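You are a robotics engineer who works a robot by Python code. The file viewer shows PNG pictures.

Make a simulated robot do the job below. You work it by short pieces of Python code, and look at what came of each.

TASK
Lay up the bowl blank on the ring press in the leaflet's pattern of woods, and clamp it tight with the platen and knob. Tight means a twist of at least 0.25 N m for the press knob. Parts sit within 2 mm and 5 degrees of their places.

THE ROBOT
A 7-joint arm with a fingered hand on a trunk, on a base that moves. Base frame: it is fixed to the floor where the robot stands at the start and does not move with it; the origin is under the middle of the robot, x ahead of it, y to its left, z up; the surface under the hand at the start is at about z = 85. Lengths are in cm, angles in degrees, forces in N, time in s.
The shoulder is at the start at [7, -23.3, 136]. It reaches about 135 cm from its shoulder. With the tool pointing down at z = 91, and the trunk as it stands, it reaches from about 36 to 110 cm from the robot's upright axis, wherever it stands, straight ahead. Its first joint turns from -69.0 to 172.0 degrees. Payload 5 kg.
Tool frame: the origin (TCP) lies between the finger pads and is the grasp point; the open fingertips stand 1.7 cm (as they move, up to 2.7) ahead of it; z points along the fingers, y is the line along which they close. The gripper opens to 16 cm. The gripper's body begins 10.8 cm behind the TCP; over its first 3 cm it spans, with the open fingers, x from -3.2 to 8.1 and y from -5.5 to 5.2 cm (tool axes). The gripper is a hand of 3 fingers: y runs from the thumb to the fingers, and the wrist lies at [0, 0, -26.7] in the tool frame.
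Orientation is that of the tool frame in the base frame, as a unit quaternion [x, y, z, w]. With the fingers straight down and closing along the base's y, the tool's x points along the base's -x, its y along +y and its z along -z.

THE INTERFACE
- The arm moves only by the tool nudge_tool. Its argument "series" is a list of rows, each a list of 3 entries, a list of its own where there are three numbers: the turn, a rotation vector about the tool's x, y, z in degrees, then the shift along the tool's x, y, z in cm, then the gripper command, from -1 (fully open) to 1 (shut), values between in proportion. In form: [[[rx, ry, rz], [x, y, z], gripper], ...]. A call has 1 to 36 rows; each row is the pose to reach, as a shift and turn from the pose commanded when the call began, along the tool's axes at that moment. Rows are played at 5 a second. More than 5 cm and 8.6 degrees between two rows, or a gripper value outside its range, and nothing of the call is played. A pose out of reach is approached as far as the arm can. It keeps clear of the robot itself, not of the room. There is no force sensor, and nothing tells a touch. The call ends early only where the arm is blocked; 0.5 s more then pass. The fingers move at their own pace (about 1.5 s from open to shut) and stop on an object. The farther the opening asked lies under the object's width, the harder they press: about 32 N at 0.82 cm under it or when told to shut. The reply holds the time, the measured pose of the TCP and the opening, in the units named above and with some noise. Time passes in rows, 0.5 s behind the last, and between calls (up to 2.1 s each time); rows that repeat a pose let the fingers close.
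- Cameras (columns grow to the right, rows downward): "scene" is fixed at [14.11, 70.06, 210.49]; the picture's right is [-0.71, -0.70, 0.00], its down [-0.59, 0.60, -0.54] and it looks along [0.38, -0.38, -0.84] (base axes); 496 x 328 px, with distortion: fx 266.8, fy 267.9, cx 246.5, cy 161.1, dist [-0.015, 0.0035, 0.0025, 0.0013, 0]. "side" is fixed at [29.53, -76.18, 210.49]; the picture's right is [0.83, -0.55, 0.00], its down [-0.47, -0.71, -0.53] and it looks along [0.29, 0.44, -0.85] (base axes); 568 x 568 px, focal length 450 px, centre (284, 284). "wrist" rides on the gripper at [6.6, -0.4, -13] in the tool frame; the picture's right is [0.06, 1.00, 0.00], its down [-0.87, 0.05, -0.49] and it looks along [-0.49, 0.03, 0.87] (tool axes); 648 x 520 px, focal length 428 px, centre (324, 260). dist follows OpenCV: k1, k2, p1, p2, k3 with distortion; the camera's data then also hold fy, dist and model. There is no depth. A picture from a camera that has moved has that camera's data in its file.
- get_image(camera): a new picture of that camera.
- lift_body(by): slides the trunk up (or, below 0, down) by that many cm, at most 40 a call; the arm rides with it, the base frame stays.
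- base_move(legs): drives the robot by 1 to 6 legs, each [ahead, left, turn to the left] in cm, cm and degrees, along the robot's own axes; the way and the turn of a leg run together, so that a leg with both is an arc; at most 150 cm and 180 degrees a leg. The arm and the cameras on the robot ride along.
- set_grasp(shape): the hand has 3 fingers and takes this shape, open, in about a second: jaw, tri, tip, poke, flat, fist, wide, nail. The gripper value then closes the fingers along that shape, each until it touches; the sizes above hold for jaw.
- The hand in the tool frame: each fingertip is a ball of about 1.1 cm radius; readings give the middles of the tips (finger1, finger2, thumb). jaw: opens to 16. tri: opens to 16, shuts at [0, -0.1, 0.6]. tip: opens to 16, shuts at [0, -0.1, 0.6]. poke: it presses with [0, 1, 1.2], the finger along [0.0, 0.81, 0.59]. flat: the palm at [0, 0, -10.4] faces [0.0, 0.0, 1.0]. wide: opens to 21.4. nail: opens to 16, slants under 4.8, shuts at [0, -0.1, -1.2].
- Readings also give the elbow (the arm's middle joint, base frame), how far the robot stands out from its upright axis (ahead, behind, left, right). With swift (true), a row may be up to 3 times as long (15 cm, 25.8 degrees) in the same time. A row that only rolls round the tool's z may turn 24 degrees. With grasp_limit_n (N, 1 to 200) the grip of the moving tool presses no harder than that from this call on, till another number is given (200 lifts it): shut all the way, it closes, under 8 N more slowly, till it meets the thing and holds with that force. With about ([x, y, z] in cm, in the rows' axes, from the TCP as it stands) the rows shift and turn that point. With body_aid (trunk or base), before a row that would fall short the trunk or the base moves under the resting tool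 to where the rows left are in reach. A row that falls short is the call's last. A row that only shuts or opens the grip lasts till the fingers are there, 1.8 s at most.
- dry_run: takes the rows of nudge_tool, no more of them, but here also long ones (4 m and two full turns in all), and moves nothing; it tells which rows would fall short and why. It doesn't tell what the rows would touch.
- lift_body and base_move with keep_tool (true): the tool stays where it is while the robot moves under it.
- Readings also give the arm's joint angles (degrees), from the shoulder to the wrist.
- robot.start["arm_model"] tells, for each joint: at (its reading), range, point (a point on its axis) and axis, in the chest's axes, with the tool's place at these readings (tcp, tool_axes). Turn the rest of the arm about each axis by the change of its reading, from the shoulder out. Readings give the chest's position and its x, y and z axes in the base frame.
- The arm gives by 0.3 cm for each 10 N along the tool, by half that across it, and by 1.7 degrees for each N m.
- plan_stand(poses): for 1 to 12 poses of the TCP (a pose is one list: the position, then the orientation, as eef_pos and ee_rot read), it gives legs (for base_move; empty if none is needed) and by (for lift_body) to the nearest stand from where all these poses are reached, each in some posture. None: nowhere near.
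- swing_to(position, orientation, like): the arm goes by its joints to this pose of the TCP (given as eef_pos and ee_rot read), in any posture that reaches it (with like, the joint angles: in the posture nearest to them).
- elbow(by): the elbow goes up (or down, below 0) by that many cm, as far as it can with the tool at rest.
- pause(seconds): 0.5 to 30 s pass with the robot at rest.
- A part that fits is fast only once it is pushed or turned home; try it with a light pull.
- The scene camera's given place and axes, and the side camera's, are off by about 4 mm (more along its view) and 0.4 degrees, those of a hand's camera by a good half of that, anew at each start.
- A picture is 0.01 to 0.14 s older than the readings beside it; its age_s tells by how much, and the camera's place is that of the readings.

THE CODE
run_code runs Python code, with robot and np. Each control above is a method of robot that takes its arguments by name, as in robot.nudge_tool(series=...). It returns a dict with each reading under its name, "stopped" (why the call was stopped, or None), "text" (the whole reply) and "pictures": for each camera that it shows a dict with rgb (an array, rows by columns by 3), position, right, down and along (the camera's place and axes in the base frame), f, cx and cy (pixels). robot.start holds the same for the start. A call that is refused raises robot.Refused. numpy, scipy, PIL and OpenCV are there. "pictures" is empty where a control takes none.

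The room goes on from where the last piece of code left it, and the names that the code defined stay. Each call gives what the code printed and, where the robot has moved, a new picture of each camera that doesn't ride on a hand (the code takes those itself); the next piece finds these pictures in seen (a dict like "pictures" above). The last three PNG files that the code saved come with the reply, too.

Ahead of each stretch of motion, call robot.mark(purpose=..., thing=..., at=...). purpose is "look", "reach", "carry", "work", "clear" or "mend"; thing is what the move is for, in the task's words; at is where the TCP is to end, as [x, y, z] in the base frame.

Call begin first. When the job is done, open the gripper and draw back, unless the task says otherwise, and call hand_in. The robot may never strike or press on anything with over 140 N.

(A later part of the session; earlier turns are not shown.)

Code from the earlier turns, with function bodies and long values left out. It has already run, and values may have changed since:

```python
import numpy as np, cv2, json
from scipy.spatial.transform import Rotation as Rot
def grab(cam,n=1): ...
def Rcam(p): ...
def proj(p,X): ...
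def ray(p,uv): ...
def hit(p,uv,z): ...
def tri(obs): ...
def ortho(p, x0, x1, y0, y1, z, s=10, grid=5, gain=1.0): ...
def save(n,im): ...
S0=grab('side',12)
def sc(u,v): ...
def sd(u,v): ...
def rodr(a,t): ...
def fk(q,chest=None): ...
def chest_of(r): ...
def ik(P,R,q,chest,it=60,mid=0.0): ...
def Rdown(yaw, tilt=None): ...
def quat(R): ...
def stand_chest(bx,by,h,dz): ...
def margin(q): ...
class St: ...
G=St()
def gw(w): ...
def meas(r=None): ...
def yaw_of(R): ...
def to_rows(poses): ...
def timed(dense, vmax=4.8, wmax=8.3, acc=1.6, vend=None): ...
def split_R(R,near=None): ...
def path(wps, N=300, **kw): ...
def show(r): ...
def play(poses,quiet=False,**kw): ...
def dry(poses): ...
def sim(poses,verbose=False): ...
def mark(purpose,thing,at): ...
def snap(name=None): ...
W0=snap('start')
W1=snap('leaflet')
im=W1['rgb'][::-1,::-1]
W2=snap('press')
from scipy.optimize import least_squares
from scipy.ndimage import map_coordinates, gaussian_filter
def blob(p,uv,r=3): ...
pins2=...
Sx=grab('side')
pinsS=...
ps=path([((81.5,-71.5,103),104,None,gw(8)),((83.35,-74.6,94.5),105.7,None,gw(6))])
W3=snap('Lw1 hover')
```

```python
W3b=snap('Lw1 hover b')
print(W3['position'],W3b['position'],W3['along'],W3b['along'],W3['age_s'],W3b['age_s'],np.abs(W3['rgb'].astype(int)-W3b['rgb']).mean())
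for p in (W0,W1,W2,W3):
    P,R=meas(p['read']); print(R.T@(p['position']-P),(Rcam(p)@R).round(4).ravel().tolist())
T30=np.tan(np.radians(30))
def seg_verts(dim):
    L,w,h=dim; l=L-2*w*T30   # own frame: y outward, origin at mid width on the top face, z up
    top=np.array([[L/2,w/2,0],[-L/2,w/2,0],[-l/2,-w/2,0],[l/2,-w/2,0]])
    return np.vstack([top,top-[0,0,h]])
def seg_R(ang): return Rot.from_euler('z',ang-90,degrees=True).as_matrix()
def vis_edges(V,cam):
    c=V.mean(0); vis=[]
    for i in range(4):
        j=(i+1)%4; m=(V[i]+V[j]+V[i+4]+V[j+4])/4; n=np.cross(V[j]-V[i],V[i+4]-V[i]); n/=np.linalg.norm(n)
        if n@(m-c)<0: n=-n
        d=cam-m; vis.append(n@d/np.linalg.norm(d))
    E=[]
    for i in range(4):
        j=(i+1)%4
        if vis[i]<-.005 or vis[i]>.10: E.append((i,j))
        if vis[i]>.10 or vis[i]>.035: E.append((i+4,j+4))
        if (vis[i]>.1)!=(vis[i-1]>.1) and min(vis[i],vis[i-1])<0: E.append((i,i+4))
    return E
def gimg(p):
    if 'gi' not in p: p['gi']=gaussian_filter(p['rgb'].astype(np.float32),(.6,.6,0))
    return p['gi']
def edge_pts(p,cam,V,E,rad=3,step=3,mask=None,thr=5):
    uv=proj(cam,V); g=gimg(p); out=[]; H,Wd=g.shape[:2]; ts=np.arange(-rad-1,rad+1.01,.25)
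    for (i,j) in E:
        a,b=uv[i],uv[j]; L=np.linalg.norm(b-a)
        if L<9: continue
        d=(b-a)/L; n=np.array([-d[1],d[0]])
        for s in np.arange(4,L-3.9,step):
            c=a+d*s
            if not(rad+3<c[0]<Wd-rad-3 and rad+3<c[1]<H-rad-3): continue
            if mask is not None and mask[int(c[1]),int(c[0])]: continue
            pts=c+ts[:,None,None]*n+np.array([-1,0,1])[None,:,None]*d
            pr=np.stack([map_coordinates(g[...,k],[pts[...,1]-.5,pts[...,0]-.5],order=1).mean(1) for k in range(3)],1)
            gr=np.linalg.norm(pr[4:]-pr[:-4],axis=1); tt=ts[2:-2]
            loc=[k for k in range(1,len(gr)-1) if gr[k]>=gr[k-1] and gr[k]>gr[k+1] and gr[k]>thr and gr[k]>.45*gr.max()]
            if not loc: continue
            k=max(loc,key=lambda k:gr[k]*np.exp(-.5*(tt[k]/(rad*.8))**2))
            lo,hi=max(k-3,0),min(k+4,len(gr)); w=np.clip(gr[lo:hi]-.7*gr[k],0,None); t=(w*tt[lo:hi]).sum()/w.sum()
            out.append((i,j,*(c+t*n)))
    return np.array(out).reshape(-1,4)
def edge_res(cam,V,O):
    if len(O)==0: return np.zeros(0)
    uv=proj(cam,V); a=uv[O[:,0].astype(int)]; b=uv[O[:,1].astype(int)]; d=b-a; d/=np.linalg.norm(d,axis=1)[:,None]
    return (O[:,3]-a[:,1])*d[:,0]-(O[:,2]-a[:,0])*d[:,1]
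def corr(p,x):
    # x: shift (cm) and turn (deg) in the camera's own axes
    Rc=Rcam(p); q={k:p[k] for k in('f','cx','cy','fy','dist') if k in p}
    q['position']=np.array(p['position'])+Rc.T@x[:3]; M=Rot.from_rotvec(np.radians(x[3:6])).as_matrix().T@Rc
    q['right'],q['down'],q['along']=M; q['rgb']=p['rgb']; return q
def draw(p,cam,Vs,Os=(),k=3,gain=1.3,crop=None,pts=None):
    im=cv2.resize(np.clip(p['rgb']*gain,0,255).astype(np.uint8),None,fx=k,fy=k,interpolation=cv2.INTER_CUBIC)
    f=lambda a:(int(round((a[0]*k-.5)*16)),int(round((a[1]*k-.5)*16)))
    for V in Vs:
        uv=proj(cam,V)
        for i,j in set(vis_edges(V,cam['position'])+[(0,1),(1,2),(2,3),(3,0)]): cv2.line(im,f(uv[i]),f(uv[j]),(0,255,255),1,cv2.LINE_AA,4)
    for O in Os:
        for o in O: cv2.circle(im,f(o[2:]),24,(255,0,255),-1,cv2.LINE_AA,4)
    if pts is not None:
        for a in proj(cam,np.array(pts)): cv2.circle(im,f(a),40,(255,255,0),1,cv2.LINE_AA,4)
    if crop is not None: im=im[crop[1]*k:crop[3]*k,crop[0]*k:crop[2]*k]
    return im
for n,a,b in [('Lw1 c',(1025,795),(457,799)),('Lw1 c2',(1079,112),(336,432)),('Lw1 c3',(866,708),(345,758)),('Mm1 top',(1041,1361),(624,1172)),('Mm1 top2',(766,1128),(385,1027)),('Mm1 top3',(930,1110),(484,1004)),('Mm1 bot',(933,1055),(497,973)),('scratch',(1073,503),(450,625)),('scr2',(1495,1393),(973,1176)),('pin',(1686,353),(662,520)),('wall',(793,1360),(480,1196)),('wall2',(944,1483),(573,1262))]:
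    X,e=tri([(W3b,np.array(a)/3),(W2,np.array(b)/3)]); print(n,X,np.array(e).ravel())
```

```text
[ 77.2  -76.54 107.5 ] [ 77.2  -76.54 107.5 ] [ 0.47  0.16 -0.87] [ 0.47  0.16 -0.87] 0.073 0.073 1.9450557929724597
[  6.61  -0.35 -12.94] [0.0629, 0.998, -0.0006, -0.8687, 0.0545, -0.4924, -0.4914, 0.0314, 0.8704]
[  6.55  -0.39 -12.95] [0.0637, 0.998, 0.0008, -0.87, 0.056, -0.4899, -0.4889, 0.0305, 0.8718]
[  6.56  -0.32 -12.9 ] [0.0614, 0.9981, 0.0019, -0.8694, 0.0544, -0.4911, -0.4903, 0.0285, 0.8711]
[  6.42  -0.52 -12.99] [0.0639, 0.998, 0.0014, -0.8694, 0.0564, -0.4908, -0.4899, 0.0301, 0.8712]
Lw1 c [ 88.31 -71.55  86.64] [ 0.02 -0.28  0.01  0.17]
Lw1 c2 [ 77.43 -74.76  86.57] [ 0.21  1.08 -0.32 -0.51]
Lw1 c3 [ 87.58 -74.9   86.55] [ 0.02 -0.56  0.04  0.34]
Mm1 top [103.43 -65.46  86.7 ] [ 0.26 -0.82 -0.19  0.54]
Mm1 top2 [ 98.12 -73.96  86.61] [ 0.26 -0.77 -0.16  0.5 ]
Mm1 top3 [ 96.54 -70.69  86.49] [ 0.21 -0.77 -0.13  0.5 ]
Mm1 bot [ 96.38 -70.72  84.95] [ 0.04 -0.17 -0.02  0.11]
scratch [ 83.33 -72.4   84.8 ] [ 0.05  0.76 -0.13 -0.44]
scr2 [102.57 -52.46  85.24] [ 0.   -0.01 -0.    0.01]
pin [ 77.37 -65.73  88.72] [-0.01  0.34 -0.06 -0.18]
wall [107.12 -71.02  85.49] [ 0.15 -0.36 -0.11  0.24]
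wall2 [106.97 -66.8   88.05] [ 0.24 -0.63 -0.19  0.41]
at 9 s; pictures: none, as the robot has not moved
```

```python
DIM={'L':np.array([11.4,3.0,1.55]),'M':np.array([9.8,3.0,1.55]),'S':np.array([8.2,3.0,1.55])}
SEG={'Lw1':[83.35,-74.6,106.],'Mm1':[99.6,-68.9,-32],'Mw1':[96.9,-52,195],'Mw2':[96.4,17.2,12],'Lm2':[85,20.1,-2.5],'Sr2':[77.9,19.6,0.5],'Sm1':[65.9,27.7,-85.5],'Sm2':[93.9,28.3,107.5],'Lw3':[63.1,36.3,55.5],
     'Lw2':[68.3,-79.9,217.5],'Lm1':[60.1,4.4,-9.6],'Lm3':[61.9,75.6,97],'Mm2':[80.6,-14.6,175],'Mr1':[82,-33,-42],'Mr2':[62.2,50.4,150],'Sr1':[62.3,-37.8,-92],'Sr3':[68.6,63.2,-8],'Sm3':[65.3,85,193]}
ZT=85.0; XC=np.zeros(6)
def seg_world(k,pose=None,dim=None,zt=None):
    x,y,a=SEG[k] if pose is None else pose; dim=DIM[k[0]] if dim is None else dim
    return seg_verts(dim)@seg_R(a).T+[x,y,(ZT if zt is None else zt)+dim[2]]
def finger_mask(p,grow=3):
    g=gimg(p); m=((g.max(2)<70)&(g[...,0]-g[...,2]<7)&(g[...,1]-g[...,0]<7)).astype(np.uint8)
    m=cv2.morphologyEx(m,cv2.MORPH_OPEN,np.ones((9,9),np.uint8)); return cv2.dilate(m,np.ones((2*grow+1,2*grow+1),np.uint8))>0
def fit_flat(p,k,rads=(8,5,3,2),cam=None,free_z=False):
    cam=cam or corr(p,XC); x=np.r_[SEG[k],0.]; m=finger_mask(p) if p['f']<440 and 'dist' not in p else None
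    for rad in rads:
        V=seg_world(k,x[:3],zt=ZT+x[3]); O=edge_pts(p,cam,V,vis_edges(V,cam['position']),rad=rad,mask=m)
        s=least_squares(lambda x:np.r_[edge_res(cam,seg_world(k,x[:3],zt=ZT+x[3]),O),x[3]*(.1 if free_z else 1e3)],x,loss='soft_l1',f_scale=.3); x=s.x
    return x,O,np.median(np.abs(s.fun))
views=[(W0,['Mw2','Lm2','Sr2','Sm1','Sm2','Lw3']),(W2,['Lw1','Mm1','Mw1']),(W3b,['Lw1','Mm1'])]
for p,ks in views:
    for k in ks:
        x,O,e=fit_flat(p,k); SEG[k]=list(x[:3]); print(k,x,len(O),round(e,2))
def bundle(views,it=3):
    global ZT,XC
    ks=sorted({k for p,kk in views for k in kk}); nv=len(views)
    def unpack(x): return x[:6],x[6],{c:np.array([x[7+i],x[10+i],x[13]]) for i,c in enumerate('LMS')},x[14:14+3*len(ks)].reshape(-1,3),x[14+3*len(ks):].reshape(-1,6)
    x=np.r_[XC,ZT,[DIM[c][0] for c in 'LMS'],[DIM[c][1] for c in 'LMS'],DIM['L'][2],np.ravel([SEG[k] for k in ks]),np.zeros(6*nv)]
    for t in range(it):
        xc,zt,dm,ps_,dv=unpack(x); OB=[]
        for vi,(p,kk) in enumerate(views):
            cam=corr(p,xc+dv[vi]); m=finger_mask(p)
            for k in kk:
                V=seg_world(k,ps_[ks.index(k)],dm[k[0]],zt); OB.append((vi,k,edge_pts(p,cam,V,vis_edges(V,cam['position']),rad=3 if t==0 else 2,mask=m)))
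        def f(x):
            xc,zt,dm,ps_,dv=unpack(x); cams=[corr(p,xc+dv[i]) for i,(p,_) in enumerate(views)]
            r=[edge_res(cams[vi],seg_world(k,ps_[ks.index(k)],dm[k[0]],zt),O) for vi,k,O in OB]; r=np.concatenate(r)/.5
            r=np.sign(r)*np.sqrt(2*(np.sqrt(1+(r/.7)**2)-1))*.7
            return np.r_[r,xc/[.22,.22,.22,.22,.22,.22],(dv/[.04,.04,.04,.06,.06,.06]).ravel()]
        s=least_squares(f,x); x=s.x
    xc,zt,dm,ps_,dv=unpack(x); sd_=np.sqrt(np.diag(np.linalg.pinv(s.jac.T@s.jac)))
    XC=xc; ZT=zt; DIM.update(dm)
    for k,a in zip(ks,ps_): SEG[k]=list(a)
    print('XC',xc,sd_[:6],'ZT',round(zt,3),sd_[6]);print({c:np.round(v,3).tolist() for c,v in dm.items()},sd_[7:14],'res',np.median(np.abs(s.fun))*.5); print(dv)
    return OB,dv
OB,dv=bundle(views)
for i,n in ((0,'a.png'),(2,'b.png')):
    p,ks=views[i]; save(n,draw(p,corr(p,XC+dv[i]),[seg_world(k) for k in ks],[O for vi,k,O in OB if vi==i]))
print({k:np.round(v,2).tolist() for k,v in SEG.items()})
```

```text
Mw2 [96.78 17.1  11.79  0.  ] 76 0.85
Lm2 [84.79 20.18 -2.46  0.  ] 98 0.32
Sr2 [77.88 19.61  1.81  0.  ] 83 0.81
Sm1 [ 65.86  27.8  -87.1   -0.  ] 94 0.79
Sm2 [ 93.28  28.26 107.48   0.  ] 45 0.55
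Lw3 [63.05 36.35 56.21  0.  ] 149 0.31
Lw1 [ 83.38 -74.61 106.51   0.  ] 30 0.08
Mm1 [ 99.39 -69.01 -30.99   0.  ] 70 0.85
Mw1 [ 97.07 -52.04 196.15   0.  ] 90 1.04
Lw1 [ 83.36 -74.56 106.4    0.  ] 113 0.18
Mm1 [ 99.41 -68.92 -28.73   0.  ] 95 0.9
XC [ 0.   -0.01 -0.01  0.17 -0.17 -0.12] [0.21 0.21 0.22 0.1  0.13 0.16] ZT 84.949 0.2455345268596539
{'L': [11.333, 2.952, 1.771], 'M': [10.046, 3.215, 1.771], 'S': [8.366, 3.172, 1.771]} [0.04 0.04 0.03 0.01 0.01 0.01 0.01] res 0.08806464142029334
[[ 0.   -0.01  0.02 -0.   -0.01 -0.01]
 [ 0.01  0.02 -0.03 -0.04  0.02 -0.  ]
 [-0.01 -0.    0.    0.06 -0.02 -0.  ]]
{'Lw1': [83.25, -74.66, 106.45], 'Mm1': [99.29, -69.04, -32.16], 'Mw1': [96.95, -52.2, 196.2], 'Mw2': [96.53, 16.97, 11.94], 'Lm2': [84.53, 20.02, -2.31], 'Sr2': [77.7, 19.43, 0.85], 'Sm1': [65.69, 27.49, -86.72], 'Sm2': [93.01, 28.01, 107.56], 'Lw3': [62.91, 36.09, 56.23], 'Lw2': [68.3, -79.9, 217.5], 'Lm1': [60.1, 4.4, -9.6], 'Lm3': [61.9, 75.6, 97.0], 'Mm2': [80.6, -14.6, 175.0], 'Mr1': [82, -33, -42], 'Mr2': [62.2, 50.4, 150.0], 'Sr1': [62.3, -37.8, -92.0], 'Sr3': [68.6, 63.2, -8.0], 'Sm3': [65.3, 85.0, 193.0]}
at 9 s; pictures: a.png, b.png
```

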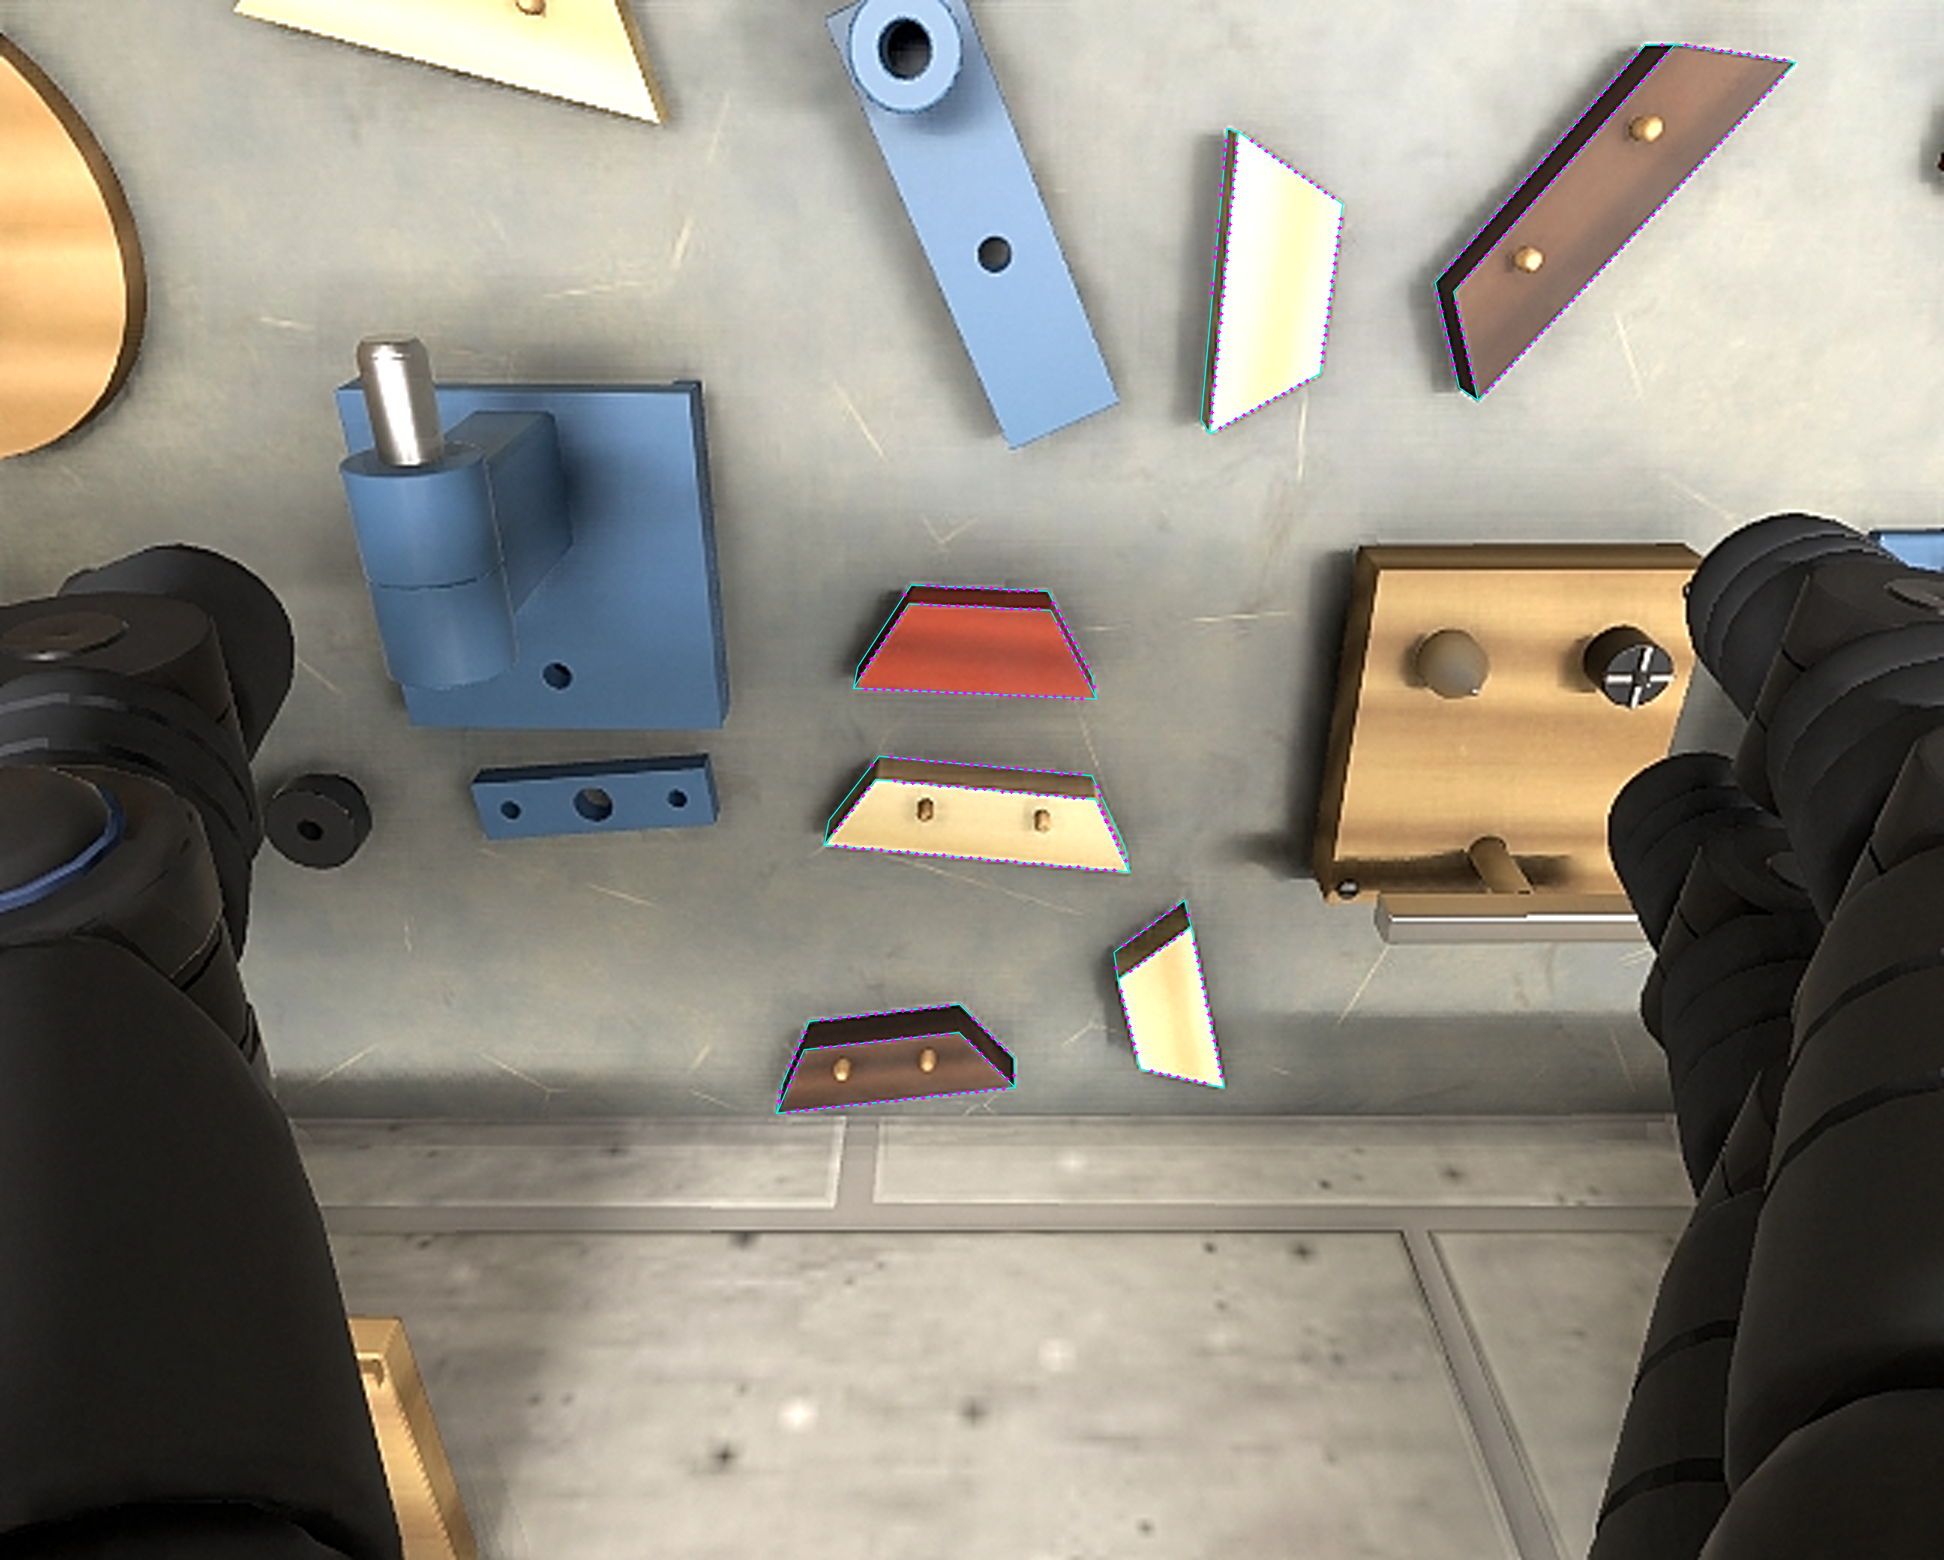

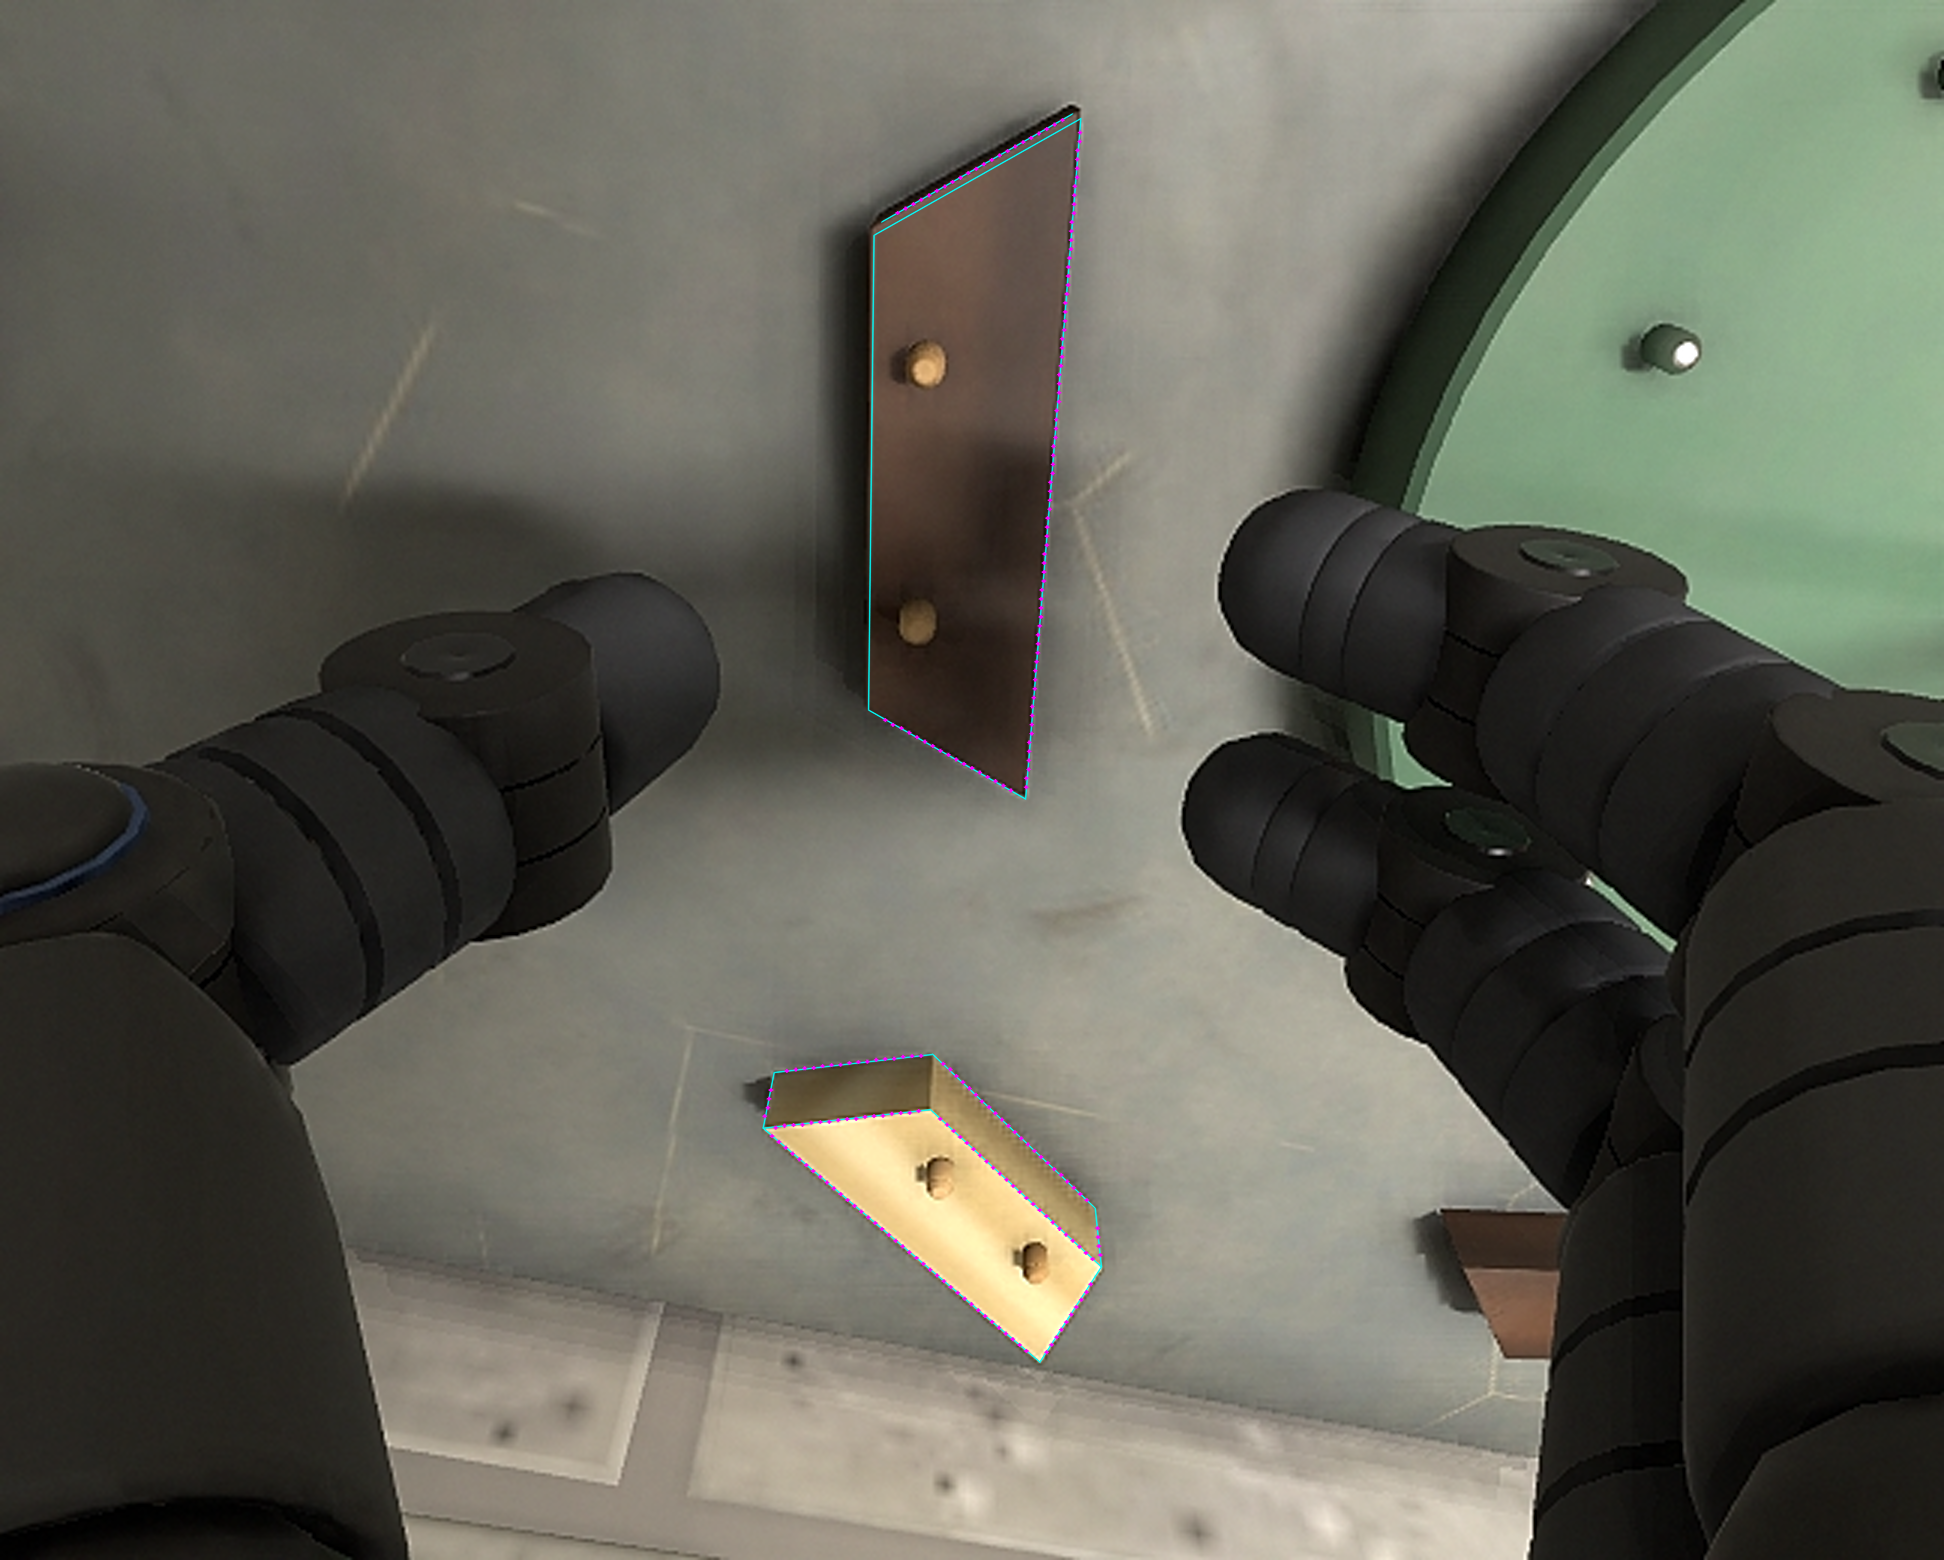

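```python
# nominal camera in the tool frame
CT=np.array([6.56,-.37,-12.96]); RT=np.mean([Rcam(p)@meas(p['read'])[1] for p in (W0,W1,W2,W3)],0); U_,_,V_=np.linalg.svd(RT); RT=U_@V_
def toolcam(p,x=None):
    q={'position':CT,'right':RT[0],'down':RT[1],'along':RT[2],'f':p['f'],'cx':p['cx'],'cy':p['cy'],'rgb':p['rgb']}
    return corr(q,XC if x is None else x)
def tip_pts(p,tip,a0,a1,r=1.1,rad=14,cam=None):
    cam=cam or toolcam(p); d=np.array(tip)-cam['position']; D=np.linalg.norm(d); d/=D; al=np.arcsin(r/D)
    e1=cam['right']-d*(d@cam['right']); e1/=np.linalg.norm(e1); e2=np.cross(d,e1); c=proj(cam,np.array(tip)); g=gimg(p).mean(2); out=[]
    for a in np.radians(np.arange(a0,a1,5)):
        u=proj(cam,cam['position']+d*np.cos(al)+np.sin(al)*(e1*np.cos(a)+e2*np.sin(a))); n=(u-c)/np.linalg.norm(u-c)
        ts=np.arange(-rad,rad,.25); pts=u+ts[:,None]*n; pr=map_coordinates(g,[pts[:,1]-.5,pts[:,0]-.5],order=1); gr=pr[4:]-pr[:-4]; k=gr.argmax()
        lo,hi=max(k-3,0),min(k+4,len(gr)); w=np.clip(gr[lo:hi]-.7*gr[k],0,None)
        if gr[k]>6: out.append(u+n*(w*ts[2:-2][lo:hi]).sum()/w.sum())
    return np.array(out)
TIPOBS=[]
for p,specs in ((W3b,[(0,110,270),(1,110,260),(2,-95,50)]),(W1,[(0,170,290),(1,160,260),(2,-100,20)]),(W2,[(0,170,290),(1,160,260)])):
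    for i,a0,a1 in specs:
        tip=np.array(p['read']['fingertips'][i]); O=tip_pts(p,tip,a0,a1); TIPOBS.append((p,tip,O))
def tip_res(cam,tip,r,O):
    d=tip-cam['position']; D=np.linalg.norm(d); v=ray(cam,O); v/=np.linalg.norm(v,axis=1)[:,None]
    return (np.arccos(v@d/D)-np.arcsin(r/D))*428
for p,tip,O in TIPOBS:
    s=least_squares(lambda x:tip_res(toolcam(p,np.zeros(6)),x,1.1,O),tip,loss='soft_l1',f_scale=.3); print(p['name'],tip,s.x-tip,len(O),np.median(np.abs(s.fun)).round(2))
def f(x):
    return np.concatenate([tip_res(toolcam(p,np.r_[x[:3],XC[3:]]),tip+x[4+3*i:7+3*i],x[3],O)/1.0 for i,(p,tip,O) in enumerate(TIPOBS)]+[x[4:]/.05,x[:3]/.22,[(x[3]-1.1)/.04]])
s=least_squares(f,np.r_[0,0,0,1.1,np.zeros(3*len(TIPOBS))],loss='soft_l1'); print(s.x[:4],s.x[4:].reshape(-1,3)); print(np.sqrt(np.diag(np.linalg.inv(s.jac.T@s.jac)))[:4])
for p,n in((W3b,'a.png'),(W1,'b.png')):
    save(n,draw(p,p,[],[np.c_[O,O] for q,t,O in TIPOBS if q is p],k=3,gain=2,crop=(0,140,648,360)))
```

```text
Lw1 hover b [1.54 3.6  0.61] [-0.14  0.39  0.8 ] 32 0.2
Lw1 hover b [-1.42  3.64  0.54] [-0.31  0.33  0.69] 30 0.15
Lw1 hover b [ 0.04 -4.03  0.44] [ 0.5   0.2  -0.83] 29 0.14
leaflet [1.45 8.93 0.63] [-0.09  0.99  1.1 ] 24 0.1
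leaflet [-1.42  8.9   0.64] [-0.36  0.87  0.79] 20 0.12
leaflet [-0.11 -9.23  0.47] [ 0.53  0.63 -0.6 ] 24 0.13
press [1.45 8.93 0.63] [-0.11  1.03  1.16] 24 0.12
press [-1.42  8.9   0.64] [-0.51  1.04  1.08] 19 0.09
[-0.15  0.17  0.29  1.08] [[-0.04 -0.02  0.01]
 [-0.04 -0.06 -0.  ]
 [-0.02 -0.06 -0.05]
 [ 0.06  0.    0.02]
 [-0.02  0.03 -0.03]
 [ 0.09  0.21  0.05]
 [ 0.07  0.    0.02]
 [-0.01  0.03 -0.02]]
[0.05 0.03 0.1  0.01]
at 9 s; pictures: a.png, b.png
```

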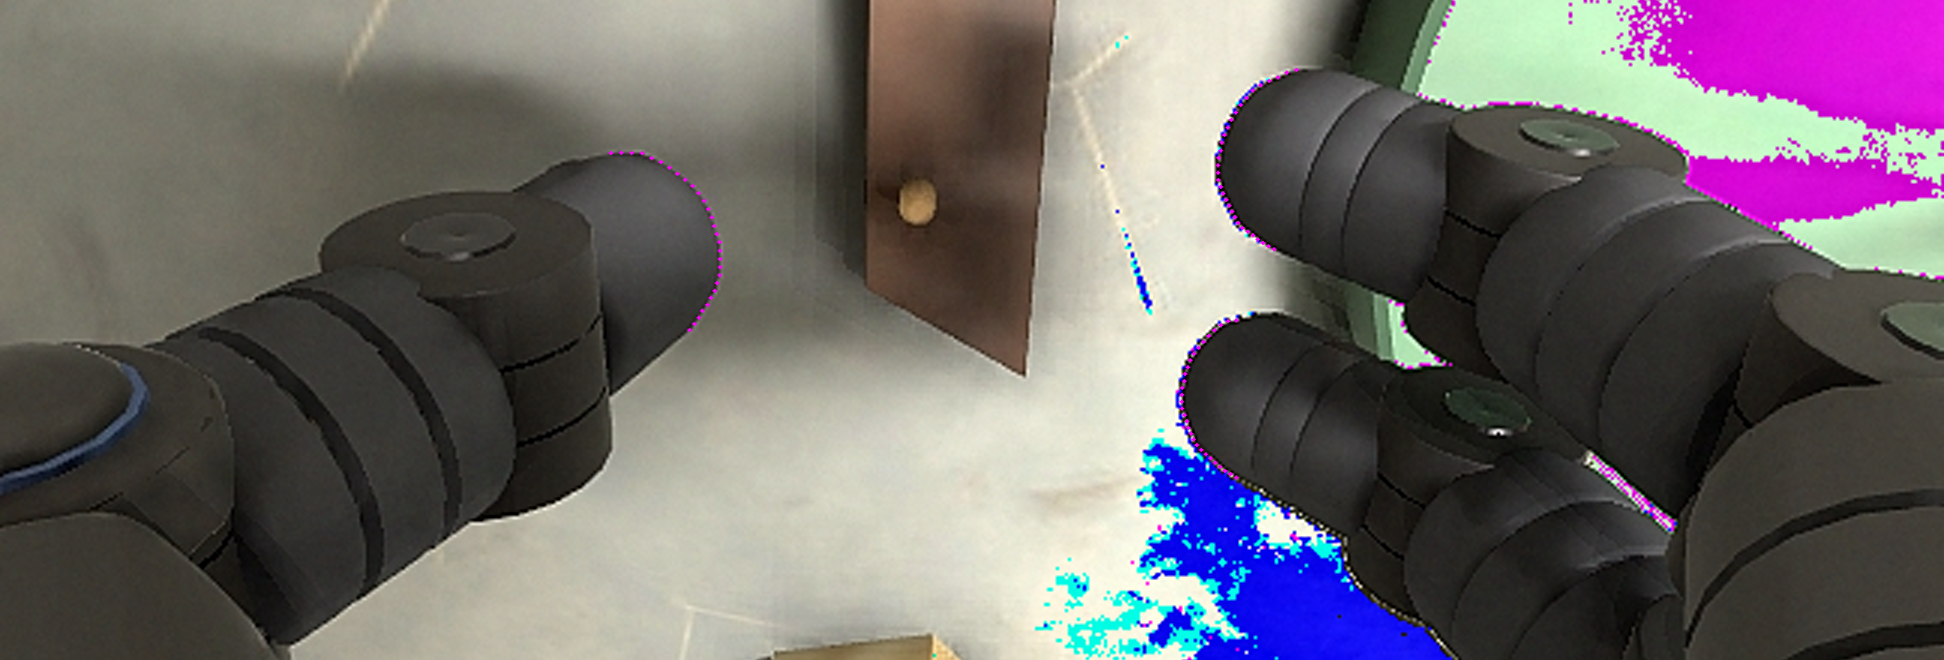

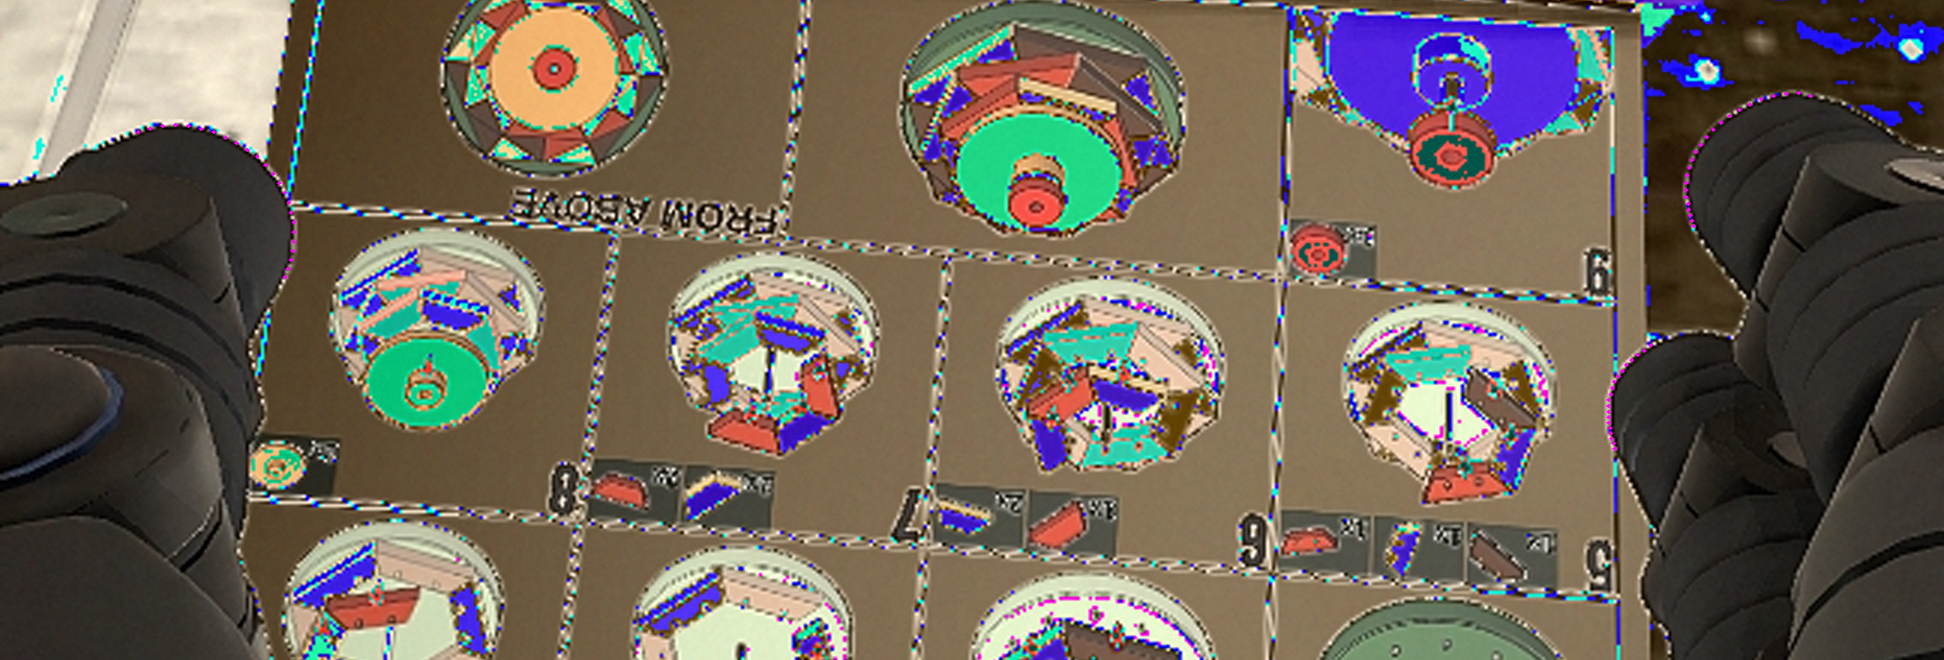

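```python
def f(x):
    return np.concatenate([tip_res(toolcam(p,np.r_[x[:3],XC[3:]]),tip+x[5+3*i:8+3*i],x[3+int(tip[1]<0)],O)/1.0 for i,(p,tip,O) in enumerate(TIPOBS)]+[x[5:]/.05,x[:3]/.22,(x[3:5]-1.1)/.1])
s=least_squares(f,np.r_[0,0,0,1.05,1.2,np.zeros(3*len(TIPOBS))],loss='soft_l1'); print(s.x[:5].round(3).tolist(),s.x[5:].reshape(-1,3)); Cov=np.linalg.inv(s.jac.T@s.jac); print(np.sqrt(np.diag(Cov))[:5])
XT=s.x[:3].copy(); LT=np.linalg.cholesky(np.linalg.inv(Cov[:3,:3]+np.eye(3)*.04**2)).T
def vis_edges(V,cam):
    c=V.mean(0); vis=[]; px=[]
    for i in range(4):
        j=(i+1)%4; m=(V[i]+V[j]+V[i+4]+V[j+4])/4; n=np.cross(V[j]-V[i],V[i+4]-V[i]); n/=np.linalg.norm(n)
        if n@(m-c)<0: n=-n
        d=cam-m; D=np.linalg.norm(d); px.append(n@d/D*1.8/D*428)
    E=[]
    for i in range(4):
        j=(i+1)%4
        if px[i]<0.3 or px[i]>3.5: E.append((i,j))
        if px[i]>3.5: E.append((i+4,j+4))
        if max(px[i],px[i-1])>3.5 and min(px[i],px[i-1])<0: E.append((i,i+4))
    return E
def finger_mask(p,grow=5):
    # geometric: balls along each finger, from the tips' readings
    m=np.zeros(p['rgb'].shape[:2],np.uint8); cam=toolcam(p)
    for t in p['read']['fingertips']:
        t=np.array(t); sg=np.sign(t[1])
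        for dz,dy,r in [(0,0,1.12 if sg>0 else 1.22),(.8,.15,1.2),(1.6,.3,1.3),(2.6,.5,1.45),(3.5,.8,1.45),(4.5,1.1,1.45),(5.5,1.5,1.5),(6.5,1.9,1.6),(7.5,2.2,1.6)]:
            c=t+[0,sg*dy,-dz]; d=c-cam['position']; D=np.linalg.norm(d); d/=D; al=np.arcsin(r/D)
            e1=cam['right']-d*(d@cam['right']); e1/=np.linalg.norm(e1); e2=np.cross(d,e1); a=np.linspace(0,6.283,24)[:,None]
            cv2.fillConvexPoly(m,proj(cam,cam['position']+d*np.cos(al)+np.sin(al)*(e1*np.cos(a)+e2*np.sin(a))).astype(np.int32),1)
    return cv2.dilate(m,np.ones((2*grow+1,2*grow+1),np.uint8))>0
PR=np.array([78.5,-56.7,88.6,9.0,8.3])  # centre, pin top z, pin radius, slot angle
def pin_pts(pr=None):
    pr=PR if pr is None else pr; a=np.radians(pr[4]+15+30*np.arange(12))
    return np.c_[pr[0]+pr[3]*np.cos(a),pr[1]+pr[3]*np.sin(a),np.full(12,pr[2])]
def match_pins(p,uvs):
    U=proj(corr(p,XC),pin_pts()); return [(int(np.linalg.norm(U-u,axis=1).argmin()),u) for u in uvs]
W2['pins']=match_pins(W2,pins2); W3b['pins']=match_pins(W3b,[blob(W3b,np.array([1686,353])/3,6)])
def bundle(views,it=3,verbose=True):
    global ZT,XC,PR
    ks=sorted({k for p,kk in views for k in kk}); nv=len(views); n0=19
    def unpack(x): return x[:6],x[6],{c:np.array([x[7+i],x[10+i],x[13]]) for i,c in enumerate('LMS')},x[n0:n0+3*len(ks)].reshape(-1,3),x[n0+3*len(ks):].reshape(-1,6)
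    x=np.r_[XC,ZT,[DIM[c][0] for c in 'LMS'],[DIM[c][1] for c in 'LMS'],DIM['L'][2],PR,np.ravel([SEG[k] for k in ks]),np.zeros(6*nv)]
    for t in range(it):
        xc,zt,dm,ps_,dv=unpack(x); OB=[]
        for vi,(p,kk) in enumerate(views):
            cam=corr(p,xc+dv[vi]); m=finger_mask(p)
            for k in kk:
                V=seg_world(k,ps_[ks.index(k)],dm[k[0]],zt); OB.append((vi,k,edge_pts(p,cam,V,vis_edges(V,cam['position']),rad=3 if t==0 else 2,mask=m)))
        def f(x):
            xc,zt,dm,ps_,dv=unpack(x); cams=[corr(p,xc+dv[i]) for i,(p,_) in enumerate(views)]
            r=[edge_res(cams[vi],seg_world(k,ps_[ks.index(k)],dm[k[0]],zt),O)/.8 for vi,k,O in OB]; PP=pin_pts(x[14:19])
            r+=[(proj(cams[vi],PP[i])-u)/.25 for vi,(p,_) in enumerate(views) for i,u in p.get('pins',[])]
            r=np.concatenate(r); r=np.sign(r)*np.sqrt(2*(np.sqrt(1+(r/.7)**2)-1))*.7
            return np.r_[r,LT@(xc[:3]-XT),xc[3:]/.22,(dv/[.04,.04,.04,.06,.06,.06]).ravel()]
        s=least_squares(f,x); x=s.x
    xc,zt,dm,ps_,dv=unpack(x); sd_=np.sqrt(np.diag(np.linalg.pinv(s.jac.T@s.jac)))
    XC=xc; ZT=zt; DIM.update(dm); PR=x[14:19]
    for k,a in zip(ks,ps_): SEG[k]=list(a)
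    print('XC',xc,sd_[:6],'ZT',round(zt,3),round(sd_[6],3));print({c:np.round(v,3).tolist() for c,v in dm.items()},'PR',PR,sd_[14:19])
    if verbose: print(dv)
    return OB,dv
XC[:3]=XT
OB,dv=bundle(views)
p,ks=views[2]; im=draw(p,corr(p,XC+dv[2]),[seg_world(k) for k in ks],[O for vi,k,O in OB if vi==2],pts=pin_pts()); m=cv2.resize(finger_mask(p).astype(np.uint8),None,fx=3,fy=3)>0; im[m,2]+=40; save('a.png',im)
print(SEG['Lw1'])
```

```text
[-0.073, 0.167, 0.3, 1.024, 1.148] [[-0.04 -0.02 -0.01]
 [-0.03 -0.06 -0.01]
 [-0.06 -0.07 -0.03]
 [ 0.1   0.    0.02]
 [-0.01  0.03 -0.02]
 [ 0.03  0.2   0.06]
 [ 0.1   0.    0.02]
 [-0.    0.03 -0.02]]
[0.05 0.03 0.1  0.02 0.02]
code16:54: RuntimeWarning: invalid value encountered in sqrt
  xc,zt,dm,ps_,dv=unpack(x); sd_=np.sqrt(np.diag(np.linalg.pinv(s.jac.T@s.jac)))
XC [-0.07  0.17  0.31  0.07 -0.02 -0.01] [0.07 0.05 0.11 0.11 0.12 0.15] ZT 84.915 0.136
{'L': [11.364, 2.966, 1.761], 'M': [10.029, 3.197, 1.761], 'S': [8.36, 3.175, 1.761]} PR [ 78.66 -56.83  88.56   8.94   8.36] [0.09 0.1  0.12 0.02 0.16]
[[-0.    0.01 -0.01 -0.    0.01  0.  ]
 [-0.02  0.02 -0.01 -0.01 -0.02 -0.01]
 [ 0.02 -0.02  0.02  0.02  0.01  0.01]]
[np.float64(83.48125186776137), np.float64(-74.56108822838452), np.float64(106.44726808234225)]
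at 9 s; pictures: a.png
```

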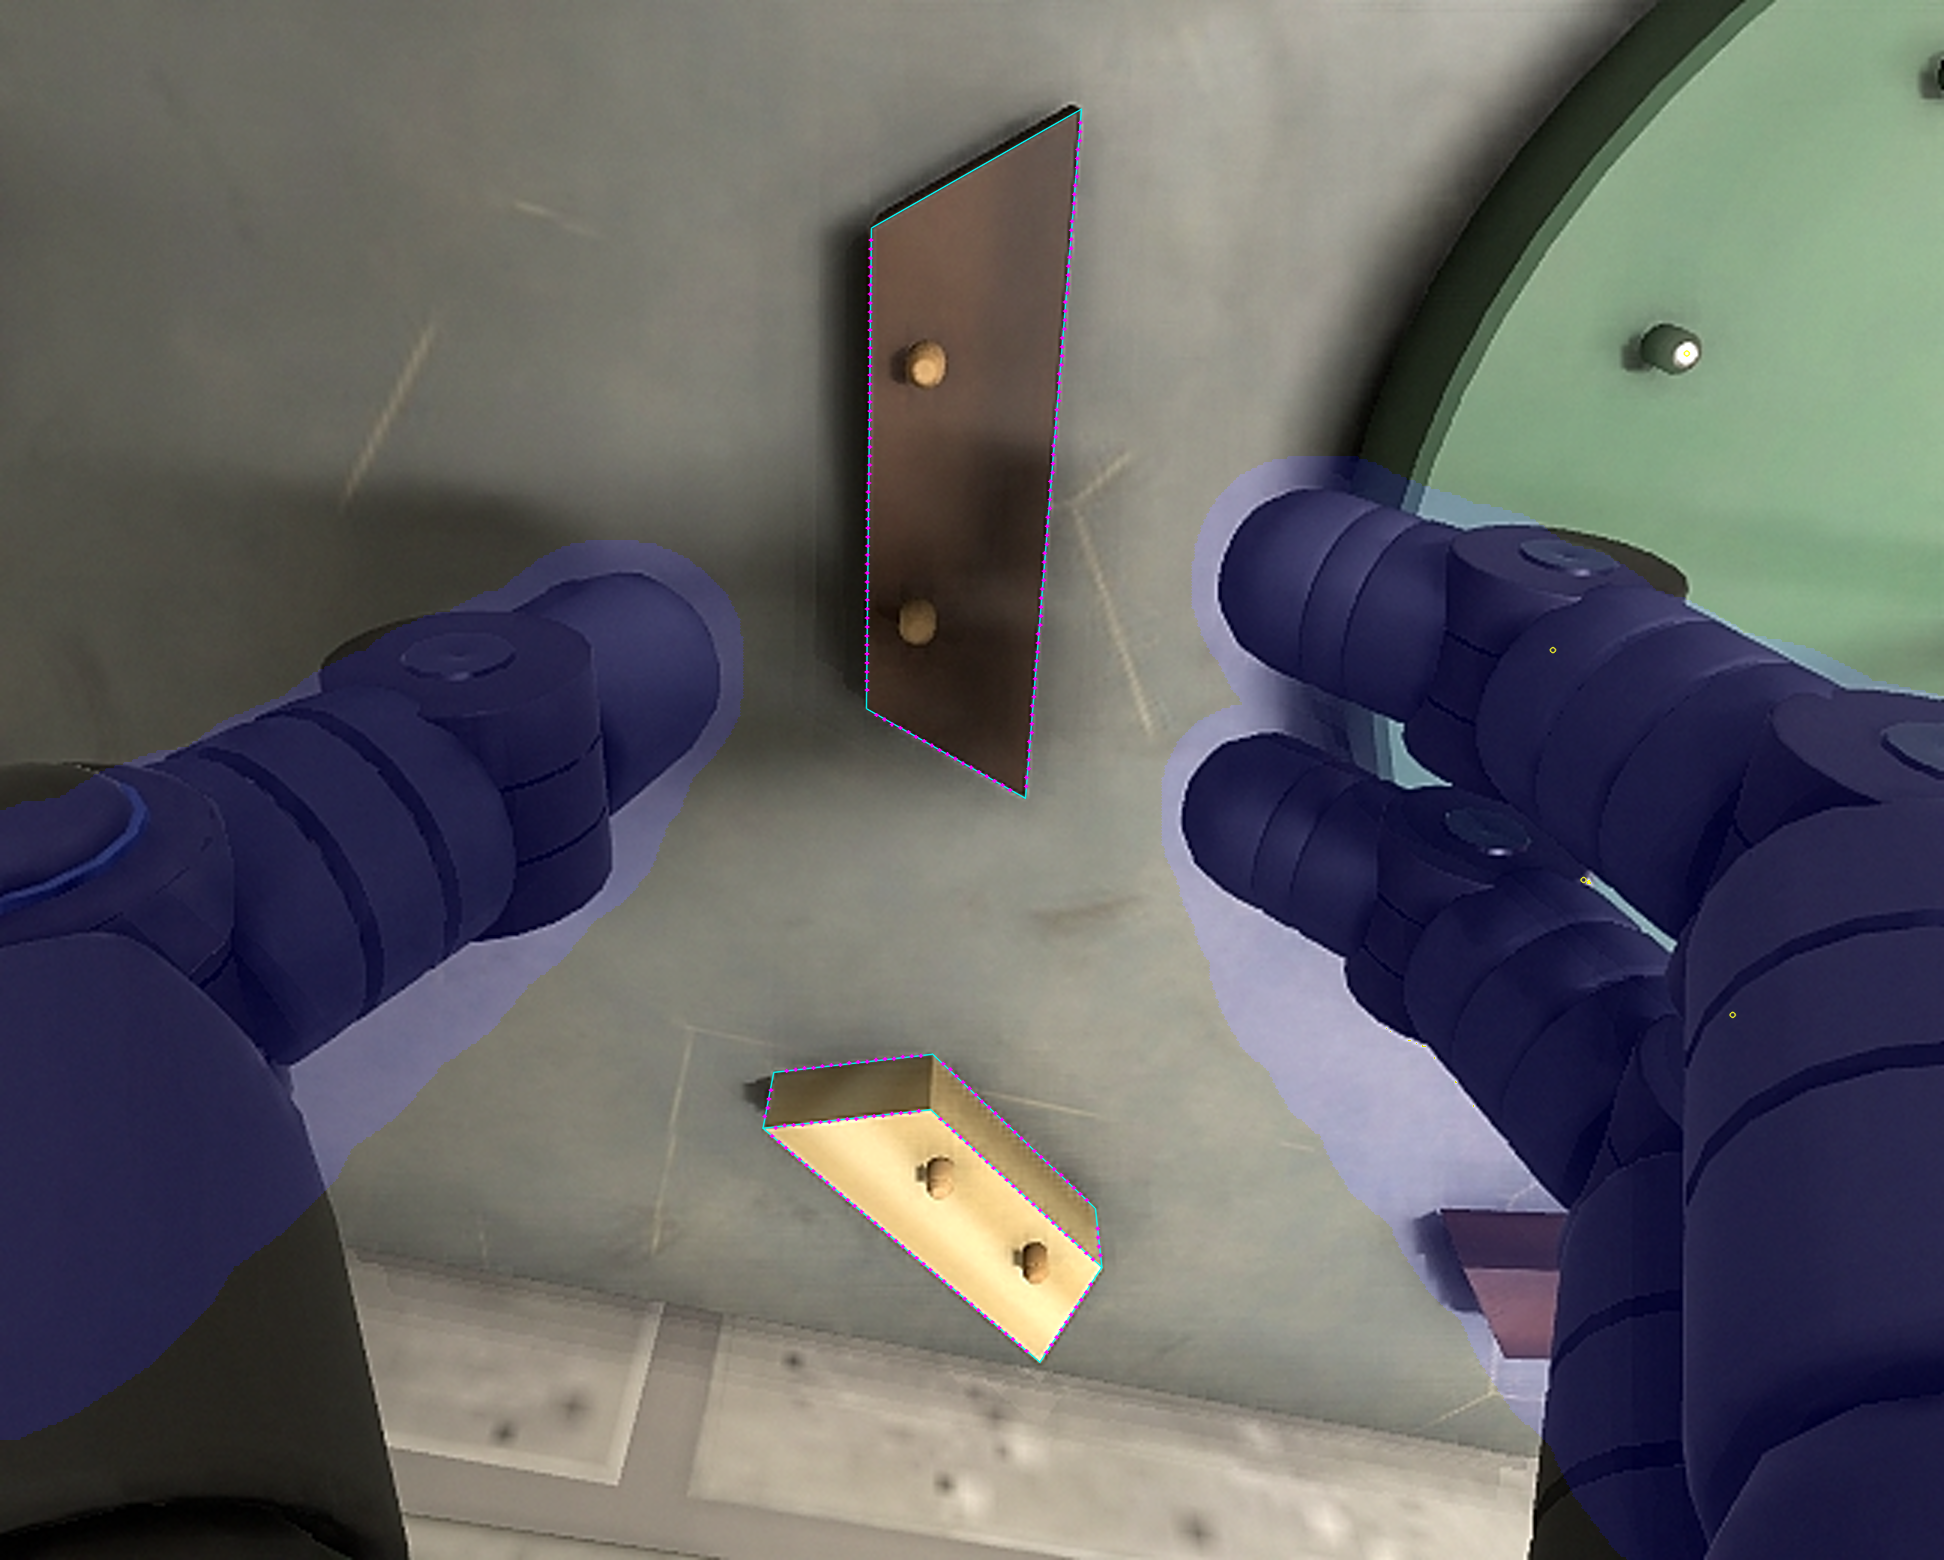

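```python
def tcp_pic(p):
    R=Rcam(p).T@RT; return np.array(p['position'])-R@CT,R
def offs(p):
    P,R=tcp_pic(p); Pc,Rc=p['cmd']; return P-Pc,np.degrees(Rot.from_matrix(R@Rc.T).as_rotvec())
def hold(g,n=1): return [(G.P.copy(),G.R.copy(),g)]*n
def grasp_poses(p,k,flip=False,dz=1.86,w_open=4.8):
    x,y,a=SEG[k]; dP,dR=offs(p); yaw=a+(180 if flip else 0); yaw=G.yaw+(yaw-G.yaw+180)%360-180
    yv=np.array([np.cos(np.radians(yaw)),np.sin(np.radians(yaw)),0])
    T=np.array([x,y,ZT+dz])+.08*yv-dP; tl=np.r_[-dR[:2],0]; yaw-=dR[2]
    ps=path([(T+[0,0,3],yaw,tl,gw(w_open+.2)),(T,yaw,tl,gw(w_open),1.6)])
    ps.append((ps[-1][0],ps[-1][1],gw(DIM[k[0]][1]-1.0))); return ps,T
print(offs(W3b),offs(W2),offs(W1))
ps,T=grasp_poses(W3b,'Lw1'); print(len(ps),T)
mark('reach','walnut segment of ring 1',T)
play(ps)
W4=snap('Lw1 grasp'); print(offs(W4))
save('a.png',draw(W4,corr(W4,XC),[seg_world('Lw1')],pts=pin_pts()))
```

```text
(array([0.08, 0.24, 0.06]), array([ 0.21, -0.08, -0.02])) (array([-0.05,  0.2 , -0.23]), array([ 0.31, -0.33, -0.18])) (array([-0.29,  0.1 ,  0.11]), array([ 0.05, -0.03, -0.12]))
6 [ 83.37 -74.72  86.72]
t 14.8 pos [83.59, -74.16, 88.07] yaw/tilt [106.68   1.1    0.39   0.  ] w 2.79 q [97.3, 52.7, -125.6, 56.1, -67.1, 20.9, -10.6] stopped None
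  err [0.22 0.56 1.35] tips [[1.46, 2.07, 0.2], [-1.54, 2.1, 0.2], [-0.08, -1.86, 0.27]]
(array([0.31, 0.6 , 1.33]), array([1.47, 0.19, 0.12]))
at 15 s; pictures: scene, side, a.png
```

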